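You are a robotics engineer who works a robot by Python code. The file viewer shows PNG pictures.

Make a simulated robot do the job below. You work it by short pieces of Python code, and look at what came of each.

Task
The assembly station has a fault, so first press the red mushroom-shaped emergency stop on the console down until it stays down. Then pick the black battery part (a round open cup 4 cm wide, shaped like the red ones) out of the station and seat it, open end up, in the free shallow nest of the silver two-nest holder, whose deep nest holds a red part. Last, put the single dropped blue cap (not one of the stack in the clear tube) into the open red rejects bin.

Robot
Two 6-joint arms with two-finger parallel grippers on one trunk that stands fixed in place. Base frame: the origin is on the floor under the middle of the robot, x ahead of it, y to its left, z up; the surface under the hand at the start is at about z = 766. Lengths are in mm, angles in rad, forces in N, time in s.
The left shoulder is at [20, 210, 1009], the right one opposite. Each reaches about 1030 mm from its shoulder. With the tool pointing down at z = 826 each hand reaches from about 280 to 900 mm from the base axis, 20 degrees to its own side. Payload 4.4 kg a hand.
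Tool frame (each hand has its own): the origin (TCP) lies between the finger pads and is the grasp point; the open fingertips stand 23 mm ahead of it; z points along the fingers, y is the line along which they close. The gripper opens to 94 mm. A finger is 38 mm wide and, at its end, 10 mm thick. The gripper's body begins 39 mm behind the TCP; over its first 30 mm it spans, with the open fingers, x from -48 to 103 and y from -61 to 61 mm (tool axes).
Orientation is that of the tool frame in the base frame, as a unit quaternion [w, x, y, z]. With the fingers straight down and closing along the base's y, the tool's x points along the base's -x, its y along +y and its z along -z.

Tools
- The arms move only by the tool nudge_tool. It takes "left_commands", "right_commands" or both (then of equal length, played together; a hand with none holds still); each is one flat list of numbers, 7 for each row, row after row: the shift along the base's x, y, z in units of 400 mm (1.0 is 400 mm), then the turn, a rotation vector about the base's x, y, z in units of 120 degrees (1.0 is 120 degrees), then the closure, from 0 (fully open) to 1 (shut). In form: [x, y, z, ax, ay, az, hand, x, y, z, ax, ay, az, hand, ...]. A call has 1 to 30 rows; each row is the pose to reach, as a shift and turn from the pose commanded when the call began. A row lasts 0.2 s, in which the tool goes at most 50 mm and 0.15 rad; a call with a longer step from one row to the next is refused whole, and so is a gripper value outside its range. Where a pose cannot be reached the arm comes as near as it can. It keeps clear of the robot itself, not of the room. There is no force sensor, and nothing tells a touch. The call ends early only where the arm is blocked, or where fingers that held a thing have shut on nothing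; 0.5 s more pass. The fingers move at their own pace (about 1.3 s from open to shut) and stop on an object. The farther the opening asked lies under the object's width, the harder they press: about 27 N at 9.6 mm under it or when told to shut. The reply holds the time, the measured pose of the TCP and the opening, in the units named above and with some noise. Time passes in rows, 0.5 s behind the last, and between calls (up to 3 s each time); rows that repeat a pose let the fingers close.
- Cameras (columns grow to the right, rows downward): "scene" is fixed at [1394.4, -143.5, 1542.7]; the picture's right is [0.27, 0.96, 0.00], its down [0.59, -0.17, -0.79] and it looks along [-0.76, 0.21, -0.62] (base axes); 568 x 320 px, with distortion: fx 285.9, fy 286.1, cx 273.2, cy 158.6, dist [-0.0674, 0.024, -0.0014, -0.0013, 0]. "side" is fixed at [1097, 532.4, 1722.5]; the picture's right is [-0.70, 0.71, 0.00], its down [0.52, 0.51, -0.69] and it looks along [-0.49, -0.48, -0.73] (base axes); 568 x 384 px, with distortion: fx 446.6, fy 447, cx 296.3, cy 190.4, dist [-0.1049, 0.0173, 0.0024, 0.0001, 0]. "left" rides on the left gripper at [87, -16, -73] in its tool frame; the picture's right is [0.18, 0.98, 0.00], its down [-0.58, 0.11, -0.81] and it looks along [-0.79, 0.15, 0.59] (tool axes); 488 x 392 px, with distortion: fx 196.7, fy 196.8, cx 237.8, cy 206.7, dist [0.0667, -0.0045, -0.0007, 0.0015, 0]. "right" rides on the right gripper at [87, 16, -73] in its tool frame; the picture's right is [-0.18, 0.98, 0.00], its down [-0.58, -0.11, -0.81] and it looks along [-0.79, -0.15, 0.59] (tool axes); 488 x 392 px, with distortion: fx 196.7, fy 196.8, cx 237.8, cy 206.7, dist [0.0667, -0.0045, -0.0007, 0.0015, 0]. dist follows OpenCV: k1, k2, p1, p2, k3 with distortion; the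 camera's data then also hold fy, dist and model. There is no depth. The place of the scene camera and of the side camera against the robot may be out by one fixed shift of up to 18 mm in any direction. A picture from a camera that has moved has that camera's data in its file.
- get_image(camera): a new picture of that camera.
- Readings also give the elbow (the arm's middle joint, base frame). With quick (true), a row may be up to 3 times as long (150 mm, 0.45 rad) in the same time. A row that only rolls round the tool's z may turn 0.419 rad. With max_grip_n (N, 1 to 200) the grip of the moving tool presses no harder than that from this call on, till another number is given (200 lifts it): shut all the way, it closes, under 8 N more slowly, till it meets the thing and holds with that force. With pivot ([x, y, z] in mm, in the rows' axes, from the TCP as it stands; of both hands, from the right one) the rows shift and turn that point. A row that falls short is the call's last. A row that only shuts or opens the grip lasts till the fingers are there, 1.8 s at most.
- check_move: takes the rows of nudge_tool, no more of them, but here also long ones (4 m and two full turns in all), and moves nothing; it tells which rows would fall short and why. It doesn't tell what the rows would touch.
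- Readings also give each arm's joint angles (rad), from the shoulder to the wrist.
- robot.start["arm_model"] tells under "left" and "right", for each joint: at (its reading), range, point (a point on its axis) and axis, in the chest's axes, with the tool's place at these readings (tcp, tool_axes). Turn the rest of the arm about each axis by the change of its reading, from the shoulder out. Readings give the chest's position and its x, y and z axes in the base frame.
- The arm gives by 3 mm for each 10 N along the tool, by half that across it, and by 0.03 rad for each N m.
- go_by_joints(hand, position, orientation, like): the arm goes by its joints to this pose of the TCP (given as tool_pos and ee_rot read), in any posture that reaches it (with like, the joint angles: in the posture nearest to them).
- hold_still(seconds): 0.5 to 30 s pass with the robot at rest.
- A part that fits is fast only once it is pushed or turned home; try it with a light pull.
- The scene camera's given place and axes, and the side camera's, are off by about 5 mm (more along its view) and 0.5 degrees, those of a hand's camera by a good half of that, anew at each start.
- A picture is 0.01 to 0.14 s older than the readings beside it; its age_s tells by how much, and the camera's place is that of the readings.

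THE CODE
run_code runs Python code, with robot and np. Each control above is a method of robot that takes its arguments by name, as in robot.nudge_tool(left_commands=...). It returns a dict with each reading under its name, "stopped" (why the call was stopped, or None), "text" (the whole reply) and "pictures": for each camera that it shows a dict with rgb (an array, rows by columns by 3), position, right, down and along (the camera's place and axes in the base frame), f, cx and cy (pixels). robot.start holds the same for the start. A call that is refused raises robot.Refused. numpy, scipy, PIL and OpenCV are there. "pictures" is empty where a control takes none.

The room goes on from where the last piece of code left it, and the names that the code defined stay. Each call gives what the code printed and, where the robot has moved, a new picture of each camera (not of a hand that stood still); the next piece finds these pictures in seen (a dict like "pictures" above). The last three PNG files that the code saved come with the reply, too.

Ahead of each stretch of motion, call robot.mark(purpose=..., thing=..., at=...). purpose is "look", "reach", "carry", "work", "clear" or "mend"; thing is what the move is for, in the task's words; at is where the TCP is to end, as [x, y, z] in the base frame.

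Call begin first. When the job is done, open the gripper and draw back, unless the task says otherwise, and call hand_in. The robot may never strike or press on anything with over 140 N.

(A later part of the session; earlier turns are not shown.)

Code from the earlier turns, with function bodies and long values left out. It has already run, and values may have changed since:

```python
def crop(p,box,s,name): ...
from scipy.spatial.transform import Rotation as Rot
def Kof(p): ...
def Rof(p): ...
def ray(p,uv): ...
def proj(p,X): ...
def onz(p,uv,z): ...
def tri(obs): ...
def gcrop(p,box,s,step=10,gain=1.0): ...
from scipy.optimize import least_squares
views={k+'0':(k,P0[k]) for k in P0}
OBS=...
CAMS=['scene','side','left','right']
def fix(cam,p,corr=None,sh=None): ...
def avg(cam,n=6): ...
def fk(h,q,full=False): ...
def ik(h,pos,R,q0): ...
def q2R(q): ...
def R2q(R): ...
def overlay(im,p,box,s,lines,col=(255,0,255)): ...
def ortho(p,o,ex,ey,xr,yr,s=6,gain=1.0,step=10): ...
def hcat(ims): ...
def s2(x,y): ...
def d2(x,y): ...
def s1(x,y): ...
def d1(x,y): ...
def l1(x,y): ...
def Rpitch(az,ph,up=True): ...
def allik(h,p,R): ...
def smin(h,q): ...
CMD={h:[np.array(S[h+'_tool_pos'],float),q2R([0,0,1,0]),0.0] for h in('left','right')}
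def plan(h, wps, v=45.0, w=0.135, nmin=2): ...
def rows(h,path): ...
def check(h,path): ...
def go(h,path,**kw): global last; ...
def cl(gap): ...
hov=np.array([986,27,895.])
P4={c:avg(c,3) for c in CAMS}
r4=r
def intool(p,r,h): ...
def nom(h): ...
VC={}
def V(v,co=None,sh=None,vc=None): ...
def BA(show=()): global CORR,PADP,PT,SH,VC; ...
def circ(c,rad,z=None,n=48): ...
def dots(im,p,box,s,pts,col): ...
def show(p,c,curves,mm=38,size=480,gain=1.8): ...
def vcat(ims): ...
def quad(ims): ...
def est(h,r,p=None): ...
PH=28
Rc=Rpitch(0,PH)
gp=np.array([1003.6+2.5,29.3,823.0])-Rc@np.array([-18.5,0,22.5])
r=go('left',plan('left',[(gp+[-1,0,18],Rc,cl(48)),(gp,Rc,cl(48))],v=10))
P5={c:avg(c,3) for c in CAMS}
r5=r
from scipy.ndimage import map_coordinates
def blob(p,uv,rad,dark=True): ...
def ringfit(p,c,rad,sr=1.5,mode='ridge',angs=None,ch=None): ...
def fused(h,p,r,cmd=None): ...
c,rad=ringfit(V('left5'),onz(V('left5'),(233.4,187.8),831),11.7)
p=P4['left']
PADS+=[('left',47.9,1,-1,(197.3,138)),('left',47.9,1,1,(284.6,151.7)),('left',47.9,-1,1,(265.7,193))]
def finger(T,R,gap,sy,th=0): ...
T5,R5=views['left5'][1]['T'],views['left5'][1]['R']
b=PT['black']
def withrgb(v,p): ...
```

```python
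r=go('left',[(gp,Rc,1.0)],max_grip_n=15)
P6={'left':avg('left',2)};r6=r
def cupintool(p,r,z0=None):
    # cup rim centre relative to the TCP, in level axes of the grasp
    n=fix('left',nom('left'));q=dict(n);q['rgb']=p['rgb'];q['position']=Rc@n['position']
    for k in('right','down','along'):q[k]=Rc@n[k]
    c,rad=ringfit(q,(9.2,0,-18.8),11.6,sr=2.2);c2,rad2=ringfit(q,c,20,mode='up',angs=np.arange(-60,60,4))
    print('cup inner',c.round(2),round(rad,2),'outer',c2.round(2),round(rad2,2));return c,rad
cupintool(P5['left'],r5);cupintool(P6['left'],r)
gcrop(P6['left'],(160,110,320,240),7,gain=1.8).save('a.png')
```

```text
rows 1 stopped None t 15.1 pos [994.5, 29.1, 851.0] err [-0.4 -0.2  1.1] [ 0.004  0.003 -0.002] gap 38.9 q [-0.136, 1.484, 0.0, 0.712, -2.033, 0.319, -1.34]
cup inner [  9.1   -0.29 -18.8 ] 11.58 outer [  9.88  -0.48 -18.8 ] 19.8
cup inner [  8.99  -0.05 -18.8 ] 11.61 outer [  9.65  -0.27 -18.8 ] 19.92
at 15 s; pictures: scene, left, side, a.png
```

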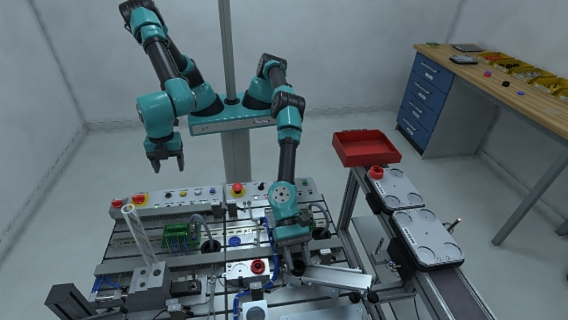

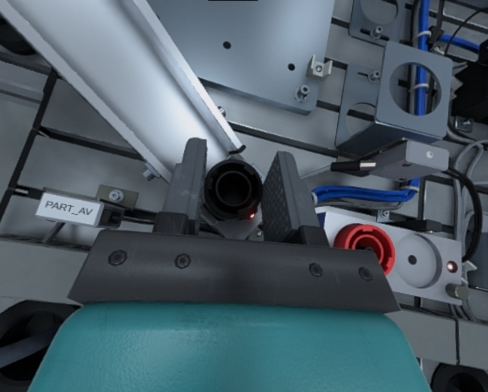

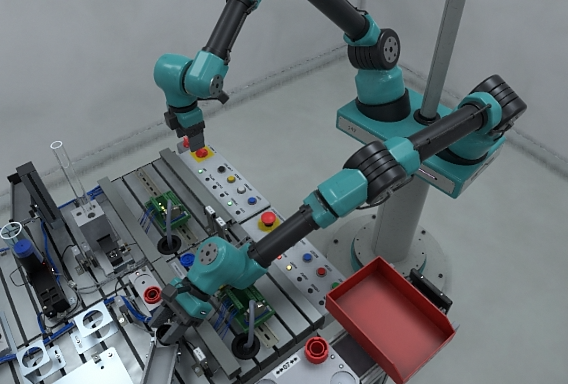

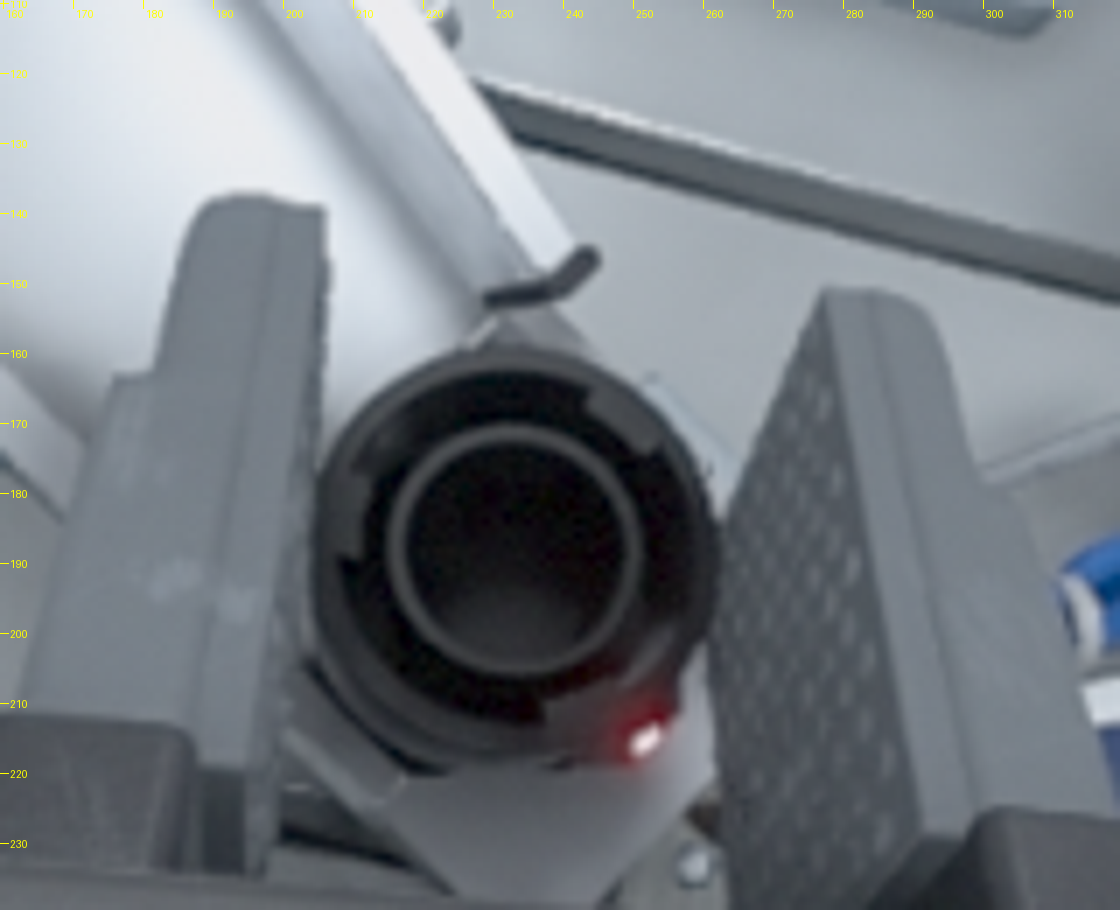

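```python
Rn=Rpitch(-10,PH);fw=np.array([np.cos(np.radians(-10)),np.sin(np.radians(-10)),0])
npos=np.array([965.9,-125.5,852])-9.1*fw
h2=npos+[0,0,14]
path=plan('left',[(gp+[0,0,28],Rc,1.),(gp+[-8,-28,50],Rpitch(-2,PH),1.),(npos+[5,24,45],Rpitch(-8.5,PH),1.),(npos+[0,0,26],Rn,1.),(h2,Rn,1.)],v=20)
check('left',path)
robot.mark(purpose='carry',thing='black battery part',at=npos.tolist())
r=go('left',path)
P7={c:avg(c,3) for c in CAMS}; r7=r; est('left',r,P7['left'])
cupintool(P7['left'],r)
gcrop(P7['left'],(110,80,370,250),5,gain=1.6).save('a.png')
hcat([gcrop(P7['scene'],(218,240,272,295),11,gain=1.5),gcrop(P7['side'],(115,250,175,310),10,gain=1.5)]).save('b.png')
gcrop(P7['right'],(330,165,420,230),10,gain=1.5).save('c.png')
```

```text
13 rows; every row is in reach
rows 13 stopped None t 18.0 pos [955.1, -124.5, 866.6] err [-1.8 -0.6  0.6] [ 0.005 -0.    -0.   ] gap 38.8 q [-0.298, 1.518, 0.0, 0.716, -1.976, 0.304, -1.389]
est [array([-1.8, -0.6,  0.6]), array([-1.5, -1.1,  0.3]), array([-0.3, -0.2,  0.8])]
cup inner [  8.99  -0.05 -18.8 ] 11.62 outer [  9.76  -0.26 -18.8 ] 19.92
at 18 s; pictures: scene, left, side, a.png, b.png, c.png
```

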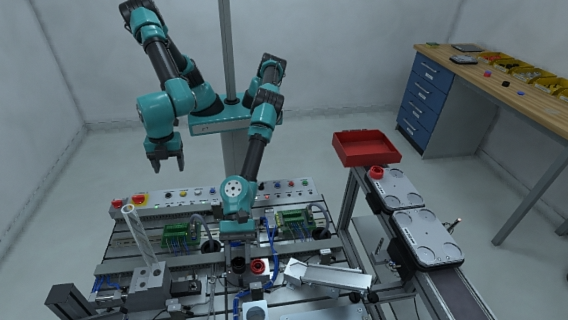

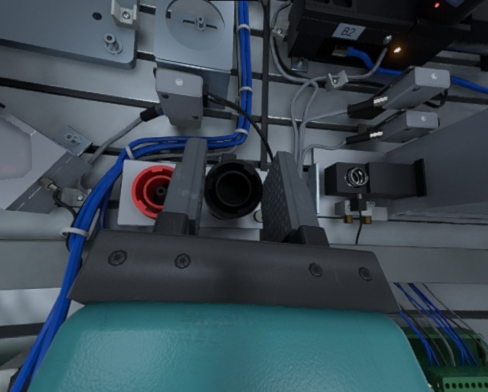

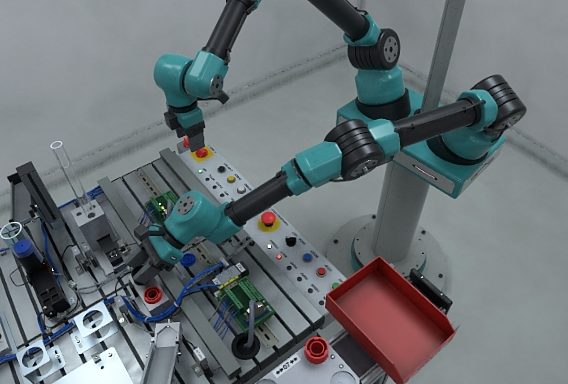

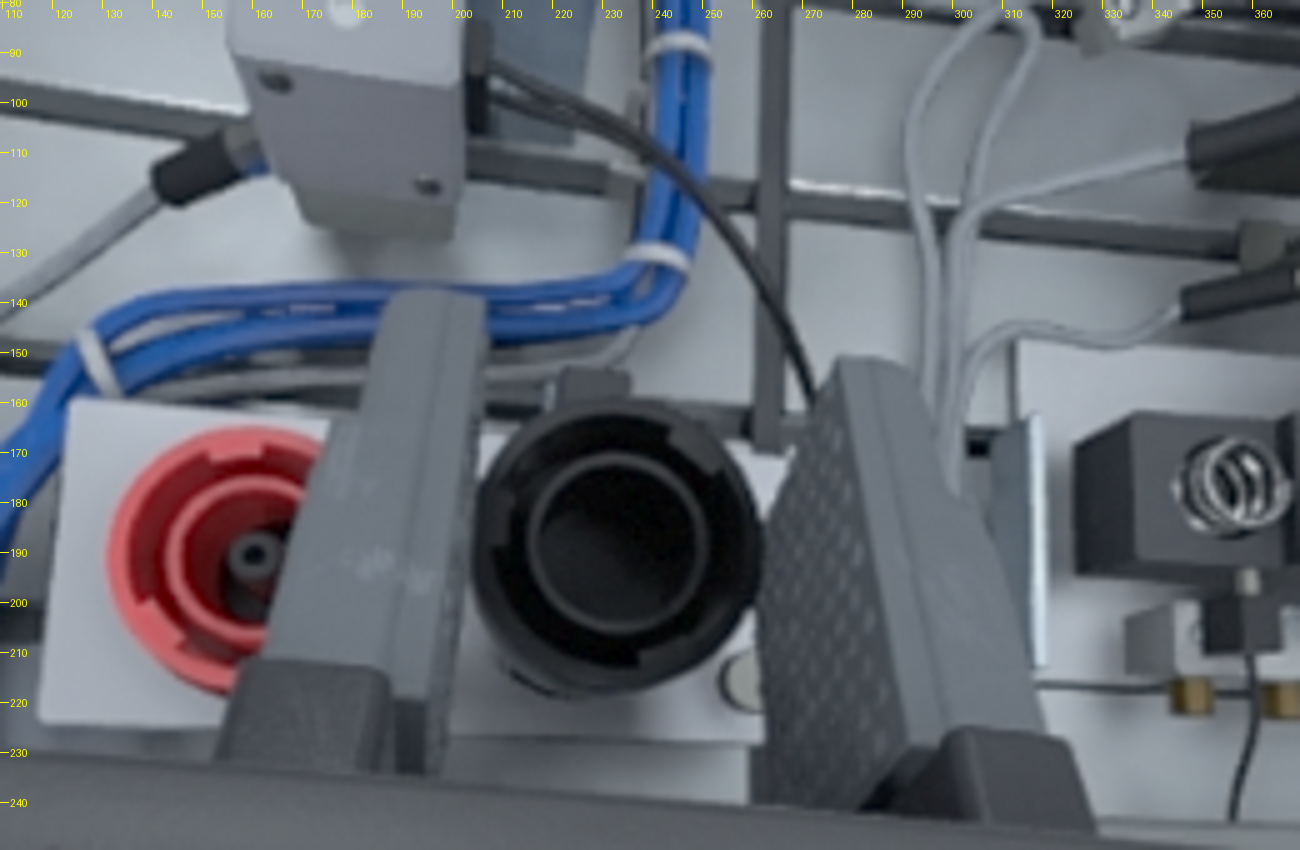

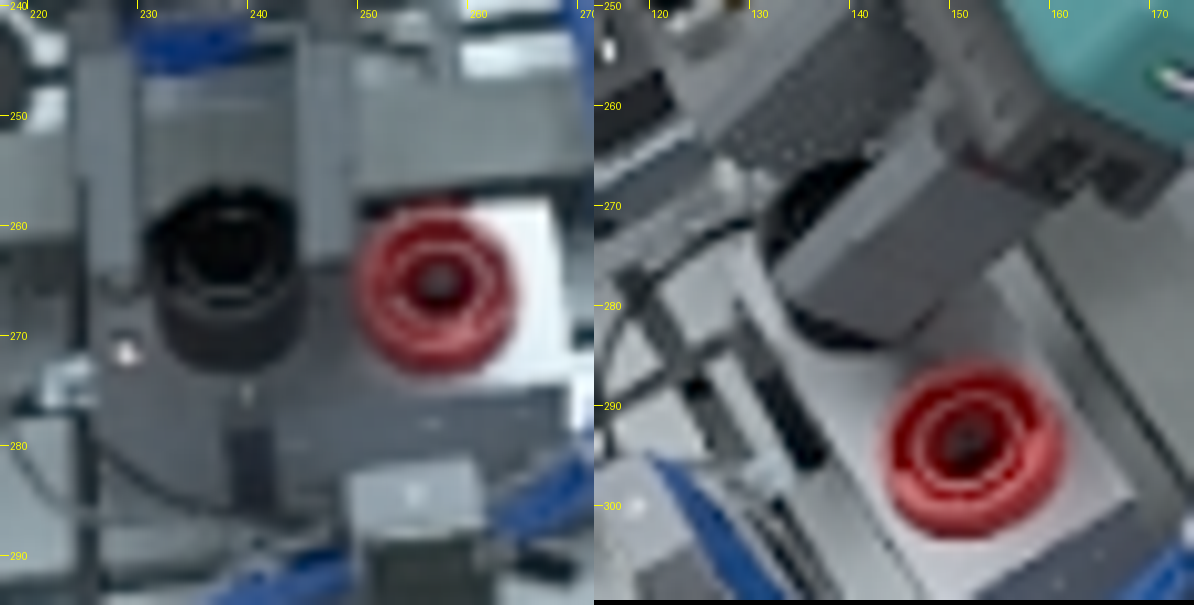

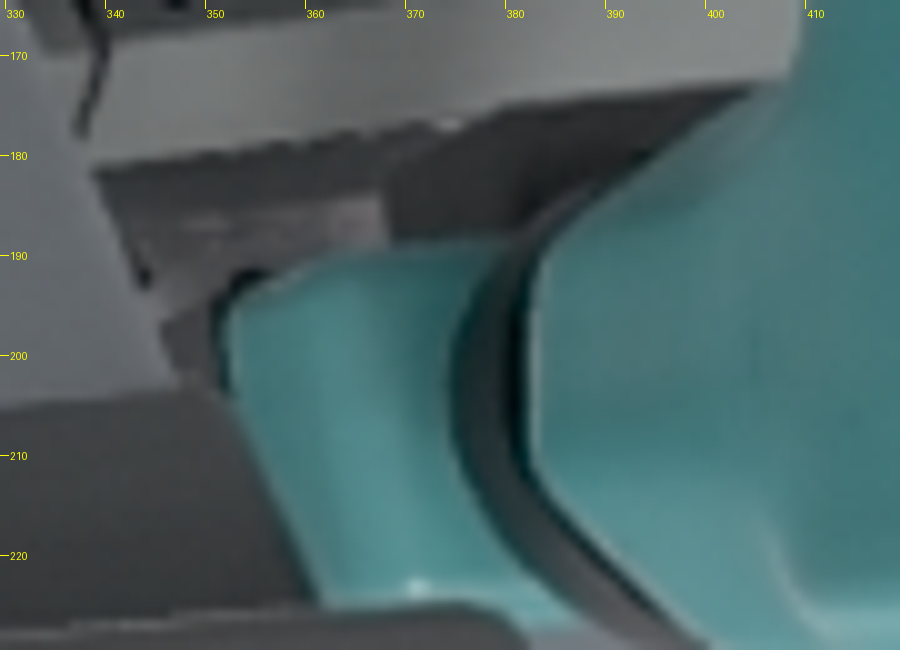

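```python
views['left7']=('left',fused('left',P7['left'],r7,h2))
p=P7['left']
OBS['left7']=dict(sens=blob(p,(178.5,81.5),7,False),hc2=(123.5,159),hc1=(117.2,223.7),ph1=blob(p,(96.5,15.5),7))
OBS['left5']['hc2']=tuple(proj(V('left5'),(1002.9,-48.8,811.4))[0])
OBS['scene0'].update(hc1=s2(474,267),hc2=s2(489,383));OBS['side0'].update(hc1=d2(652,419),hc2=d2(537,486))
c7,ra=ringfit(V('left7'),(971,-76,825.5),11.6,angs=np.arange(-30,170,6),ch=(1,0,0));print(c7,ra)
c5,ra=ringfit(V('left5'),(971,-76,825.5),11.6,angs=np.arange(-110,85,6),ch=(1,0,0));print(c5,ra)
OBS['left7']['redr']=tuple(proj(V('left7'),c7)[0]);OBS['left5']['redr']=tuple(proj(V('left5'),c5)[0])
OBS['left5']['peg']=tuple(proj(V('left5'),(943.8,-167,811.4))[0]);OBS['left7']['peg']=(259.6,216)
BA(('black','nest','red','redr','cap','hc1','hc2','peg','sens','ph1'))
n_=PT['nest'];a=np.radians(-6.8);ex=np.array([np.cos(a),np.sin(a),0]);ey=np.array([-np.sin(a),np.cos(a),0])
zt=PT['hc2'][2]
vcat([ortho(V(v),(n_[0],n_[1],zt),-ey,-ex,(-90,50),(-32,32),9,1.4) for v in('left5','left7')]).save('a.png')
T7,R7=views['left7'][1]['T'],views['left7'][1]['R']
cup=T7+R7@Rc.T@np.array([9.0,-.05,-18.8]);print('cup',cup,'T',T7)
quad([show(q,(n_+cup)/2,[circ(cup,20),circ(cup,20,cup[2]-22.5),circ(n_,21,zt)],mm=38,size=600) for q in(withrgb('scene0',P7['scene']),withrgb('side0',P7['side']),V('left5'),V('left7'))]).save('b.png')
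```

```text
[970.18152259 -74.85537399 825.5       ] 11.445010078642905
[969.60778287 -74.51924273 825.5       ] 11.440123658420204
cost 44.1 shift [ 4.8 -4.7 -4. ] pad [18.4  1.1 21.9]
scene [-1.1  0.3  0. ] [-0.06  0.41  0.73]
side [-0.3  0.8 -0.9] [-0.07  0.24  0.09]
left [ 0.1 -0.7  1. ] [ 0.16 -0.13 -0.05]
right [1.  0.9 4.4] [ 0.08  0.05 -0.05]
black [1003.8   29.3  831.7] [0.9 0.5 1.6] [0.3, 0.2, 0.5, 0.1, 0.2, 0.1]
cap [ 844.  -123.2  784.5] [0.9 0.6 1.5] [0.2, 0.2, 0.0, 0.2, 0.1]
hc1 [949.4 -42.  814.6] [0.9 0.6 1.7] [0.4, 0.3, 0.1]
hc2 [999.7 -47.2 814. ] [1.  0.6 1.5] [0.5, 1.1, 3.3, 0.4]
nest [ 966.  -125.3  811.4] [0.9 0.7 1.5] [0.2, 0.3, 0.2, 0.4, 0.3, 0.2]
peg [ 946.2 -149.4  823.7] [0.9 0.9 1.6] [0.1, 0.1]
ph1 [1144.6  -22.4  788.1] [1.2 0.6 1.5] [0.1, 0.1, 0.1, 0.2, 0.1]
red [969.8 -74.9 822.9] [1.  0.7 1.6] [0.0, 0.0, 0.2, 0.0]
redr [970.  -75.2 824.7] [0.9 0.6 1.5] [0.4, 0.4]
sens [1036.9  -95.5  850.6] [1.  0.6 1.4] [0.4, 0.4, 0.3, 0.2, 0.1]
cup [ 965.05119907 -125.64921441  847.65379722] T [ 956.2069891  -124.13631164  866.46691965]
at 18 s; pictures: a.png, b.png
```

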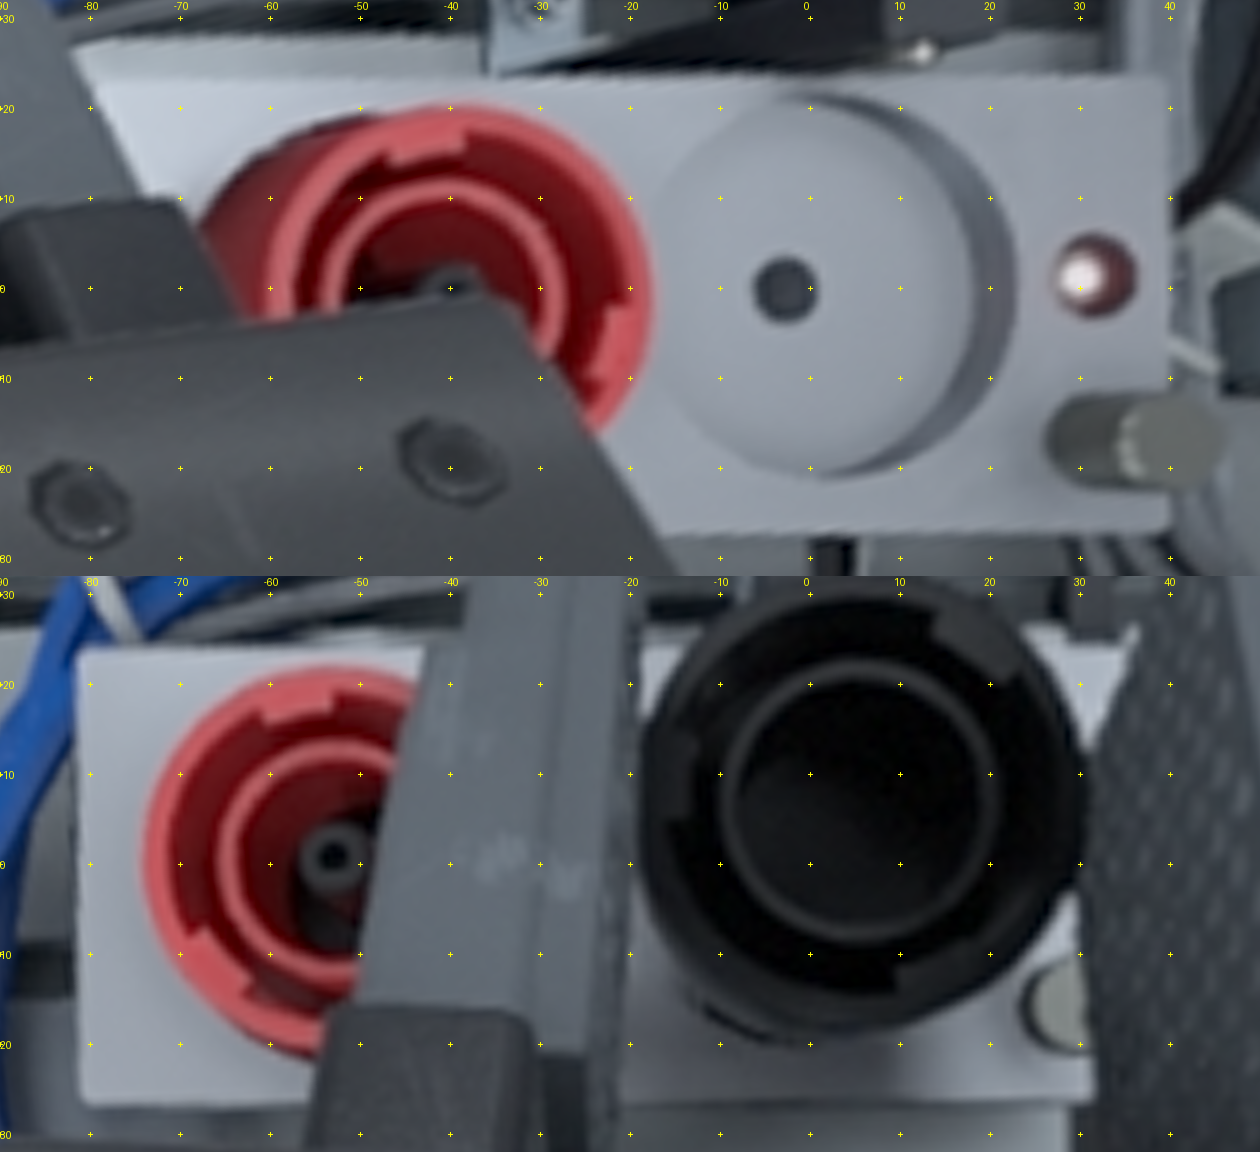

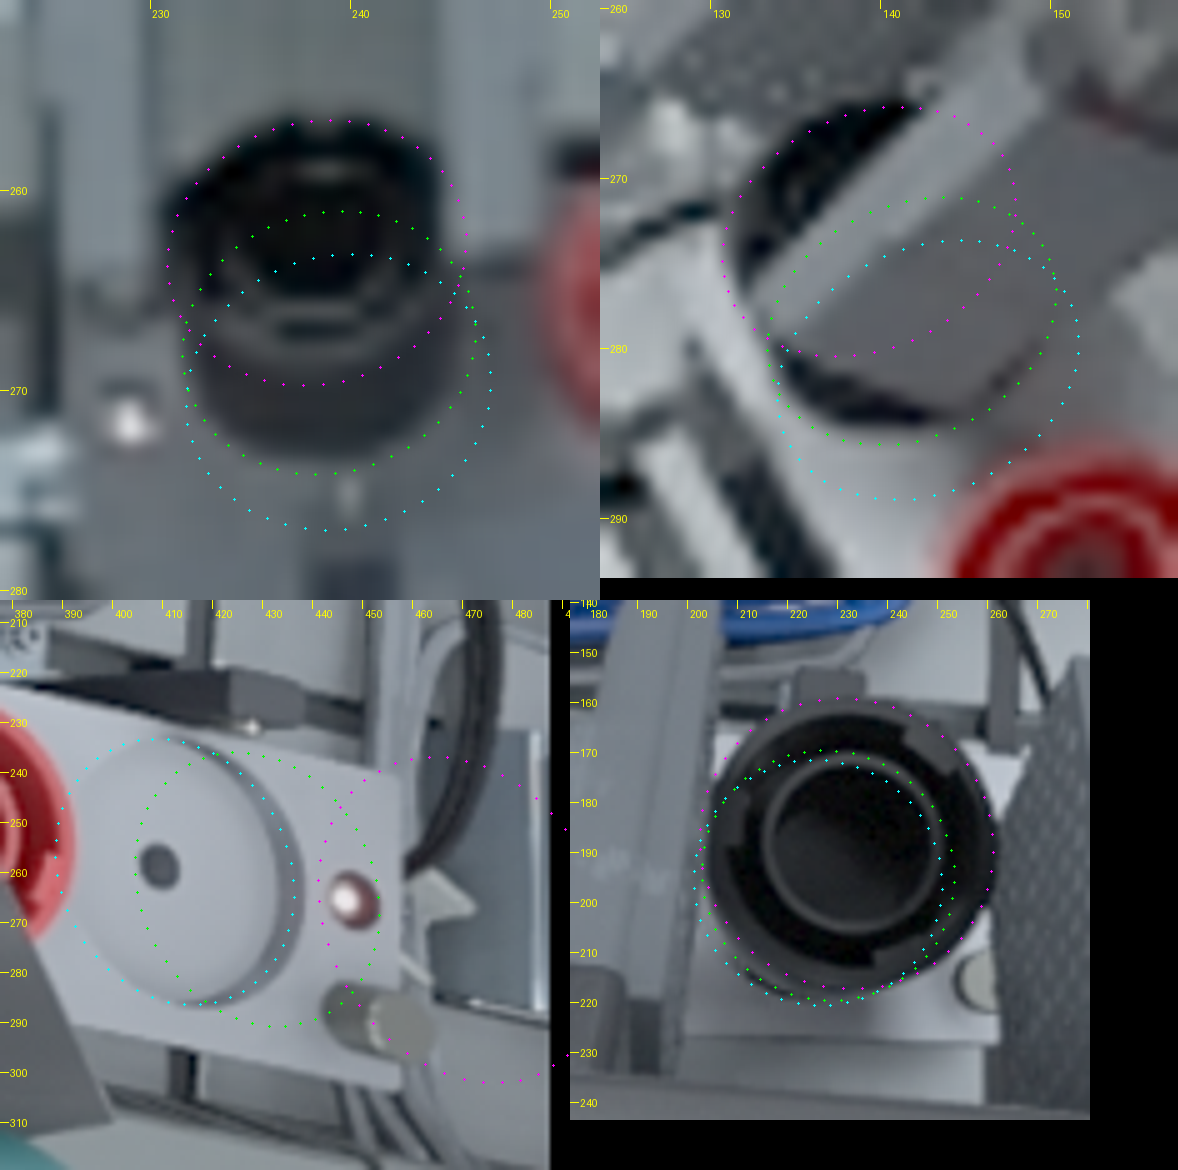

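```python
del OBS['left5']['hc2']
BA(('black','nest','red','redr','cap','hc1','hc2','peg','sens','ph1'))
n_=PT['nest'];zt=n_[2]+4
def edge(p,o,along,across,ts,s0,sign,w=2.5):
    g=np.asarray(p['rgb']).astype(float).mean(2);ss=np.linspace(s0-w,s0+w,51);val=0
    for t in ts:
        uv=proj(p,o+t*along+ss[:,None]*across);val=val+map_coordinates(g,[uv[:,1],uv[:,0]],order=3)
    return round(ss[np.argmax(sign*np.gradient(val))],2)
o=np.array([n_[0],n_[1],zt])
print('left5 far',edge(V('left5'),o,ey,ex,np.arange(45,58),23.5,-1),'near',edge(V('left5'),o,ey,ex,np.arange(-25,-8),-27,1))
print('left7 far',edge(V('left7'),o,ey,ex,np.arange(60,75),24,-1),'near',edge(V('left7'),o,ey,ex,np.arange(-25,-8),-26.5,1),'end',edge(V('left7'),o,ex,ey,np.arange(-20,10),81,-1))
print('left5 end',edge(V('left5'),o,ex,ey,np.arange(12,21),-39,1))
print('nest rim',ringfit(V('left5'),o,21,mode='up',angs=np.arange(-175,-15,5)),'floor',ringfit(V('left5'),n_,21,mode='down',angs=np.arange(-175,-15,5)))
print('cup',cup)
```

```text
cost 26.2 shift [ 4.4 -5.6 -4. ] pad [18.4  1.1 21.8]
scene [-1.1  0.4  0.4] [-0.07  0.38  0.81]
side [-0.3  0.6 -1.2] [-0.03  0.23  0.12]
left [ 0.1 -0.7  1.1] [ 0.15 -0.15 -0.04]
right [1.  0.9 4.4] [ 0.08  0.03 -0.06]
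black [1003.8   29.4  832.1] [0.9 0.5 1.6] [0.2, 0.3, 0.6, 0.1, 0.2, 0.0]
cap [ 843.9 -123.1  784.7] [0.9 0.6 1.6] [0.2, 0.2, 0.0, 0.2, 0.0]
hc1 [949.2 -42.1 814.6] [0.9 0.6 1.7] [0.4, 0.3, 0.1]
hc2 [998.5 -47.9 815.6] [1.  0.6 1.6] [0.5, 0.4, 0.1]
nest [ 966.  -125.1  811.4] [0.9 0.7 1.5] [0.3, 0.3, 0.2, 0.3, 0.3, 0.2]
peg [ 946.2 -149.6  823.3] [0.9 0.9 1.6] [0.1, 0.1]
ph1 [1144.4  -22.4  788.1] [1.2 0.7 1.5] [0.0, 0.1, 0.1, 0.1, 0.1]
red [969.6 -74.9 823.1] [1.  0.7 1.6] [0.1, 0.0, 0.2, 0.0]
redr [970.  -75.3 824.4] [0.9 0.6 1.5] [0.3, 0.3]
sens [1036.9  -95.5  850.5] [1.  0.6 1.4] [0.2, 0.3, 0.3, 0.1, 0.1]
left5 far 23.0 near -26.9
left7 far 23.4 near -26.2 end 80.5
left5 end -40.5
nest rim (array([ 966.07154759, -125.20803232,  815.43349412]), np.float64(21.116934030363762)) floor (array([ 966.09783378, -125.14862152,  811.43349412]), np.float64(21.2393859438004))
cup [ 965.05119907 -125.64921441  847.65379722]
at 18 s; pictures: none, as the robot has not moved
```

```python
npos2=np.array([npos[0]+1.4,npos[1]+0.4,851.3])
robot.mark(purpose='carry',thing='black battery part',at=npos2.tolist())
r=go('left',plan('left',[(npos2+[0,0,8],Rn,1.),(npos2,Rn,1.)],v=4))
P8={c:avg(c,3) for c in('left','scene','side')}; r8=r; est('left',r,P8['left'])
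cupintool(P8['left'],r)
views['left8']=('left',fused('left',P8['left'],r8,npos2));VC['left8']=VC['left7']
T8,R8=views['left8'][1]['T'],views['left8'][1]['R']
cup=T8+R8@Rc.T@np.array([9.0,-.05,-18.8]);print('cup',cup,'T',T8)
print('left8 far',edge(V('left8'),o,ey,ex,np.arange(60,75),23.5,-1),'near',edge(V('left8'),o,ey,ex,np.arange(-20,-8),-26.5,1),'end',edge(V('left8'),o,ex,ey,np.arange(-20,10),81,-1))
ortho(V('left8'),o,-ey,-ex,(-90,50),(-32,32),9,1.6).save('a.png')
seat=n_+[0,0,22.5]
hcat([show(q,seat,[circ(seat,20),circ(n_,21.2,zt)],mm=40,size=640) for q in(withrgb('scene0',P8['scene']),withrgb('side0',P8['side']))]).save('b.png')
```

```text
rows 6 stopped None t 19.5 pos [957.5, -123.9, 853.5] err [-0.8 -0.4  2.2] [ 0.004 -0.     0.001] gap 38.8 q [-0.291, 1.55, 0.0, 0.679, -1.972, 0.297, -1.396]
est [array([-0.8, -0.4,  2.2]), array([-0.9, -0.6,  0.7]), array([-2. ,  0.1,  1.4])]
cup inner [  9.    -0.07 -18.8 ] 11.6 outer [ 10.17  -0.28 -18.8 ] 19.61
cup [ 966.24449195 -125.16782074  833.67346429] T [ 957.39359463 -123.6331756   852.48168007]
left8 far 22.5 near -27.1 end 79.8
at 20 s; pictures: scene, left, side, a.png, b.png
```

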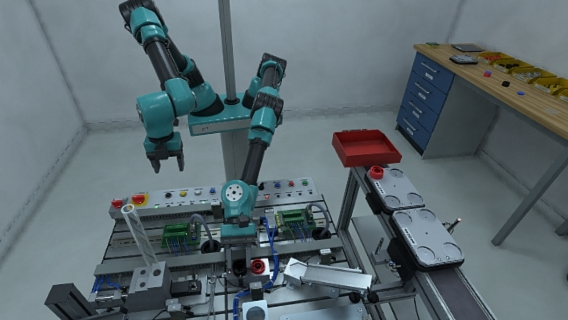

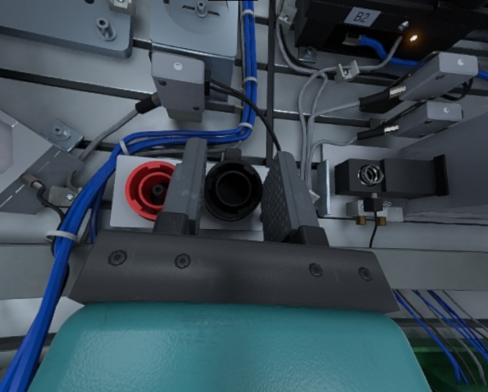

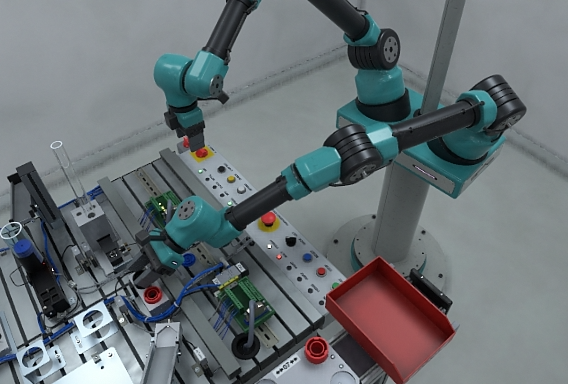

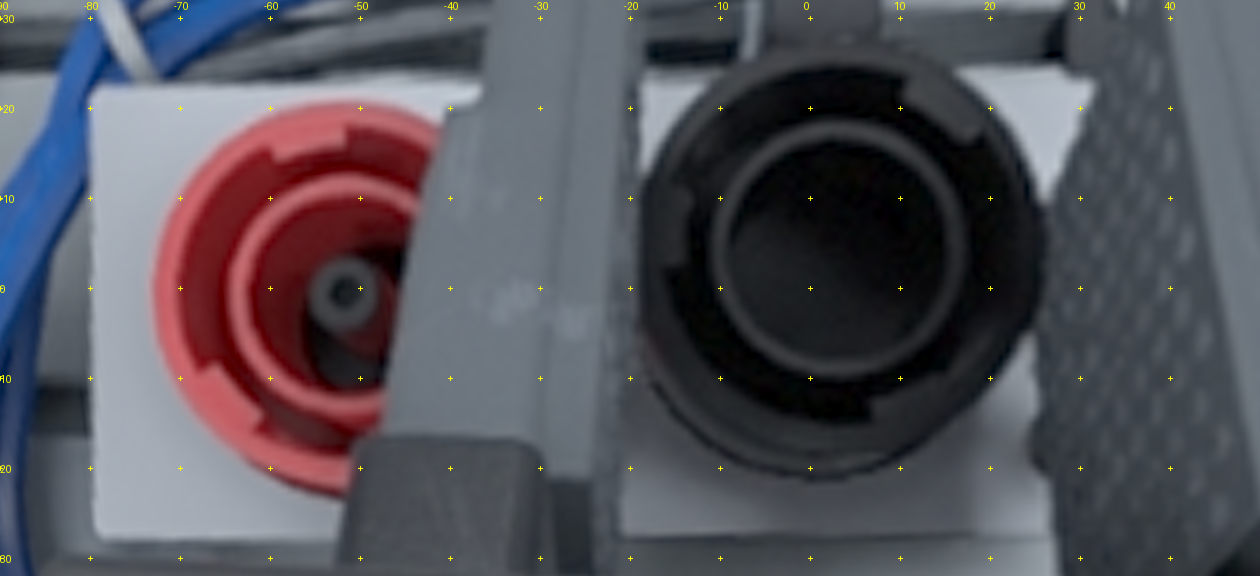

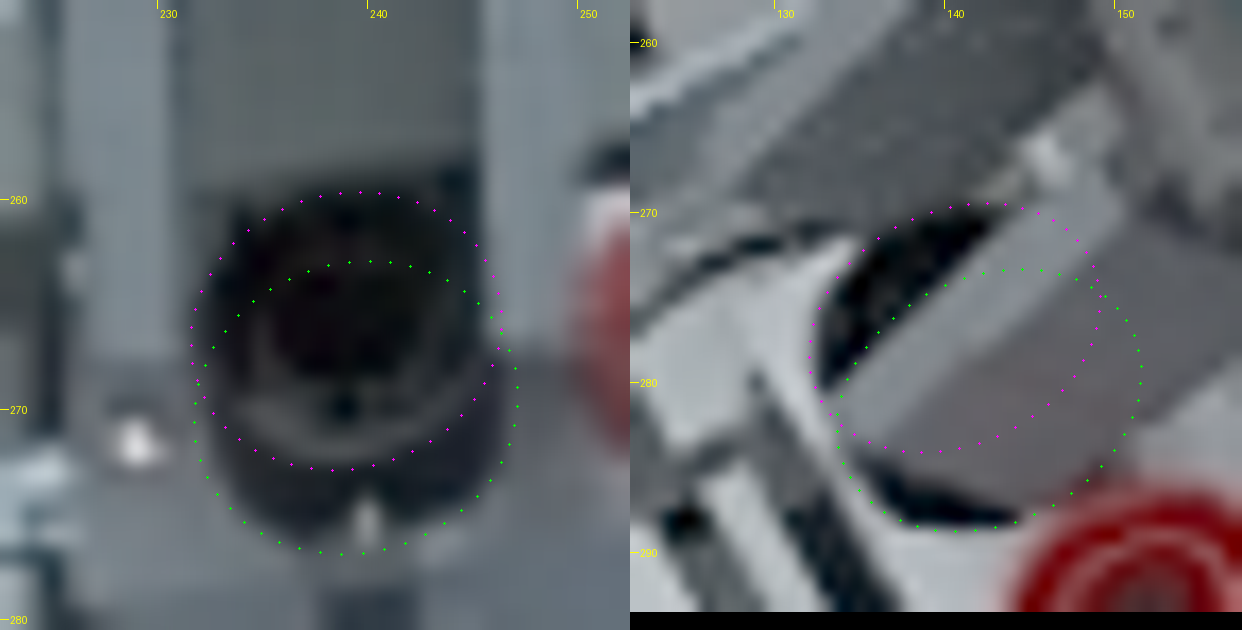

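```python
def r3(x,y): return (325+x/8-.5,105+y/8-.5)
def d9(x,y): return (120+x/9-.5,240+y/9-.5)
def l7(x,y): return (85+x/7-.5,y/7-.5)
for a,b_,c in(((160,341),(490,196),(194,823)),((465,288),(590,342),(350,866)),((456,334),(560,361),(352,895)),((146,386),(459,213),(196,852))):
    print('label',tri([(V('right3'),r3(*a)),(V('side0'),d9(*b_)),(V('left0'),l7(*c))]))
cp=PT['cap']
quad([show(V(v),cp,[circ(cp,20,786),circ(cp,20,778)],mm=30,size=600,gain=1) for v in('scene0','side0','right3','right0')]).save('a.png')
for ph in(65,70,73,76):
  for az in(-15,-7):
    R=Rpitch(az,ph);p=np.array([cp[0]-3,cp[1],779])-R@np.array([-18.5,0,22.5])
    q,e=ik('left',p,R,[-.4,1.46,0,.8,-.4,.9,-2.7]);print(ph,az,p.round(1),q.round(2),round(e,1),round(smin('left',q),1))
print('post1',tri([(V('scene0'),(231,201)),(V('side0'),d1(482,165)),(V('right0'),(305.5,95)),(V('right3'),(424,69))]))
hcat([ortho(V(v),(0,0,851),(0,1,0),(1,0,0),(-240,-60),(700,900),3.5,1.2,20) for v in('side0','right3')]).save('b.png')
```

```text
label (array([ 870.8, -143.8,  779.9]), [0.5, 0.6, 0.1])
label (array([878.4, -85.5, 778.5]), [0.6, 0.5, 0.2])
label (array([889. , -85.5, 781.5]), [1.2, 0.7, 1.7])
label (array([ 881.6, -145.3,  781.9]), [0.7, 0.8, 1.3])
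65 -15 [ 847.9 -125.   807.2] [-0.43  1.42  0.    0.85 -0.63  0.66 -2.59] 0.0 42.6
65 -7 [ 848.1 -124.   807.2] [-0.43  1.43  0.    0.85 -0.71  0.69 -2.39] 0.0 42.3
70 -15 [ 850.3 -125.6  806.5] [-0.43  1.5   0.    0.65 -0.49  0.85 -2.73] 0.0 37.2
70 -7 [ 850.5 -124.3  806.5] [-0.44  1.5   0.    0.64 -0.55  0.87 -2.55] 0.0 35.9
73 -15 [ 851.6 -126.   805.9] [-0.43  1.58  0.    0.44 -0.43  1.01 -2.81] 0.0 18.9
73 -7 [ 851.9 -124.4  805.9] [-0.44  1.59  0.    0.43 -0.47  1.03 -2.65] 0.0 16.3
76 -15 [ 853.  -126.3  805.3] [-0.43  1.65  0.    0.27 -0.39  1.13 -2.86] 5.8 0.0
76 -7 [ 853.3 -124.6  805.3] [-0.44  1.65  0.    0.28 -0.43  1.13 -2.7 ] 6.2 0.0
post1 (array([ 735.1, -112.4,  850.5]), [1.7, 1.0, 1.4, 1.5])
at 20 s; pictures: a.png, b.png
```

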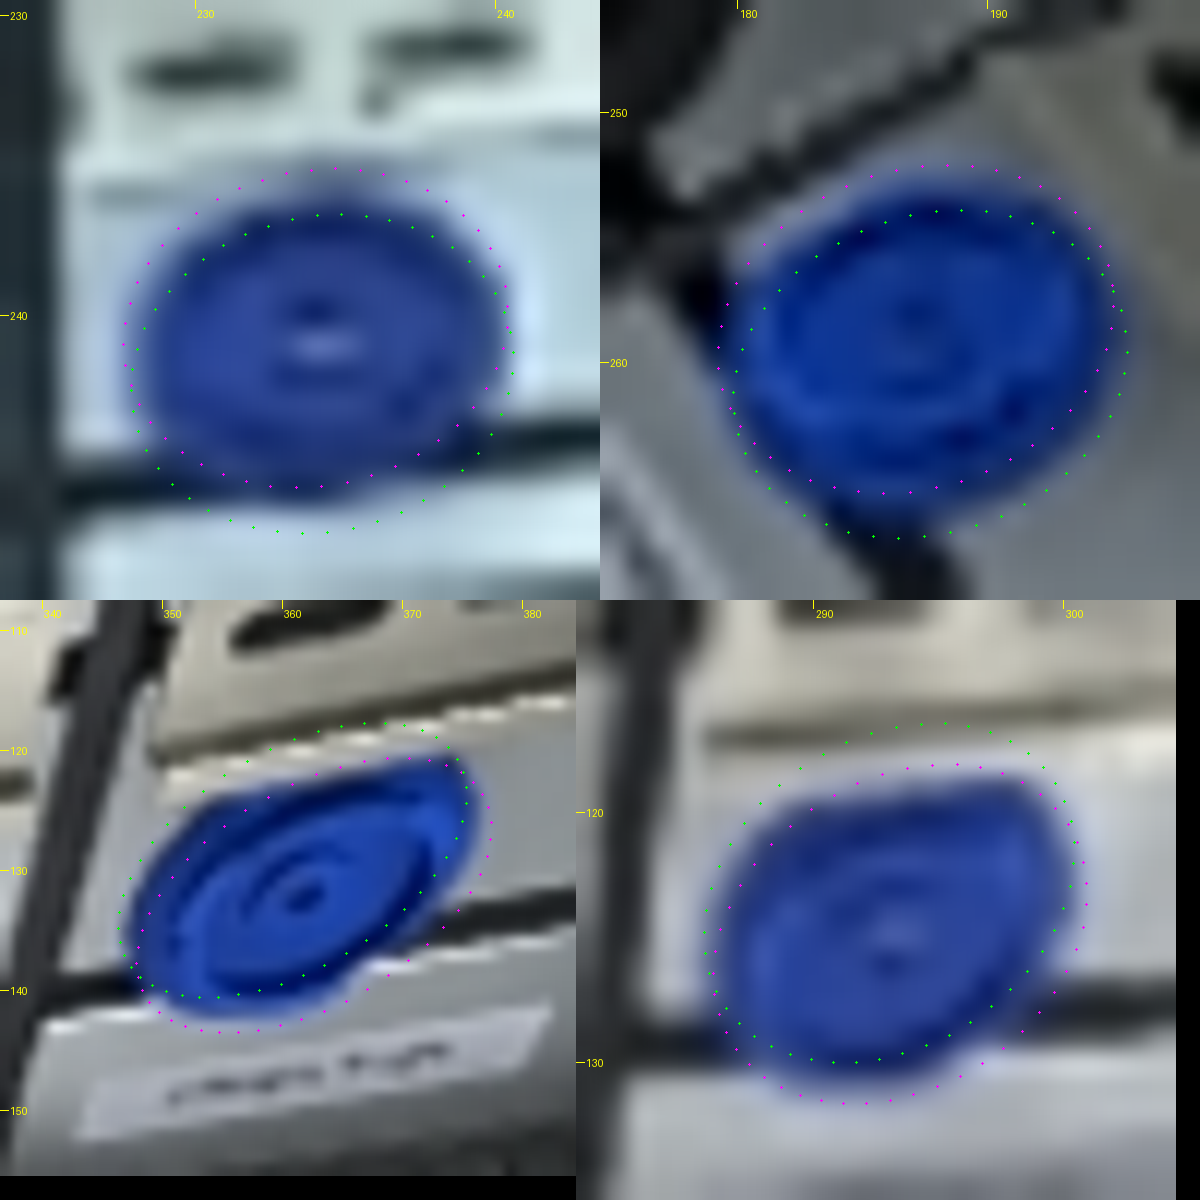

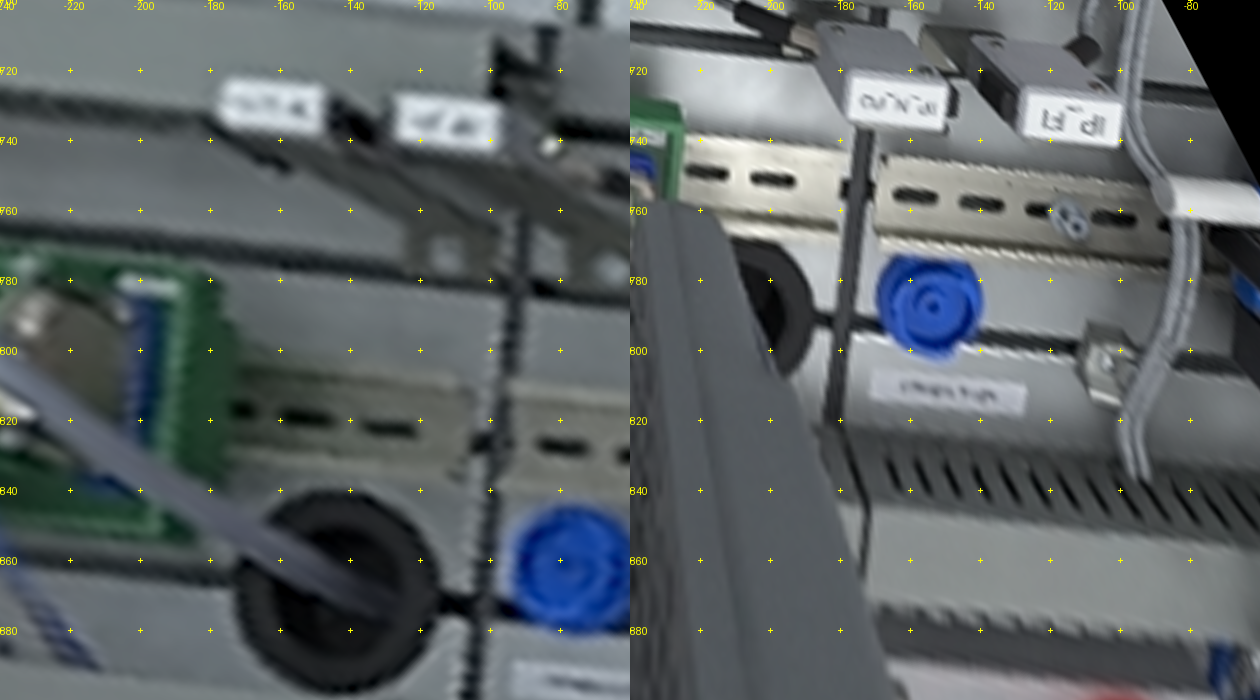

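```python
Rk=Rpitch(-10,69)
kp=np.array([cp[0],cp[1],780.3])-1.0*fw-Rk@np.array([-18.5,0,22.3]);print(kp)
h3=kp+[0,0,32]
up=npos2+[-3,0,30]
robot.mark(purpose='clear',thing='black battery part',at=up.tolist())
g=cl(45)
path=[(npos2,Rn,g)]
sv=CMD['left'][2];CMD['left'][2]=g
path+=plan('left',[(npos2+[0,0,14],Rn,g),(up,Rn,cl(49))],v=14);CMD['left'][2]=sv
r=go('left',path)
P9=r['pictures'] if r['pictures'] else {'left':avg('left',1)};r9=r
print(P9.keys())
path=plan('left',[((915,-123.8,888),Rpitch(-10,44),None),((865,-124,870),Rpitch(-10,64),None),(h3,Rk,None)],v=25,w=.12)
check('left',path)
robot.mark(purpose='reach',thing='dropped blue cap',at=kp.tolist())
r=go('left',path)
P10={c:avg(c,3) for c in CAMS}; r10=r; est('left',r,P10['left'])
gcrop(P10['left'],(160,110,320,240),7,gain=1.4).save('a.png')
gcrop(P9['left'],(110,110,320,240),6,gain=1.6).save('b.png')
gcrop(P10['right'],(325,105,488,220),8,gain=1.4).save('c.png')
```

```text
[ 852.04673341 -124.52272601  807.74865058]
rows 5 stopped None t 21.3 pos [956.0, -123.8, 880.7] err [ 0.7 -0.3 -0.6] [ 0.004 -0.     0.001] gap 47.6 q [-0.304, 1.492, 0.0, 0.735, -1.953, 0.305, -1.408]
dict_keys(['left'])
9 rows; every row is in reach
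rows 9 stopped None t 23.6 pos [852.3, -125.2, 838.7] err [ 0.3 -0.7 -1. ] [-0.     0.001 -0.001] gap 47.6 q [-0.449, 1.454, 0.0, 0.672, -0.536, 0.869, -2.611]
est [array([ 0.3, -0.7, -1. ]), array([-0.5, -1.2, -1.5]), array([ 0.3, -0.5, -0.3])]
at 24 s; pictures: scene, left, side, a.png, b.png, c.png
```

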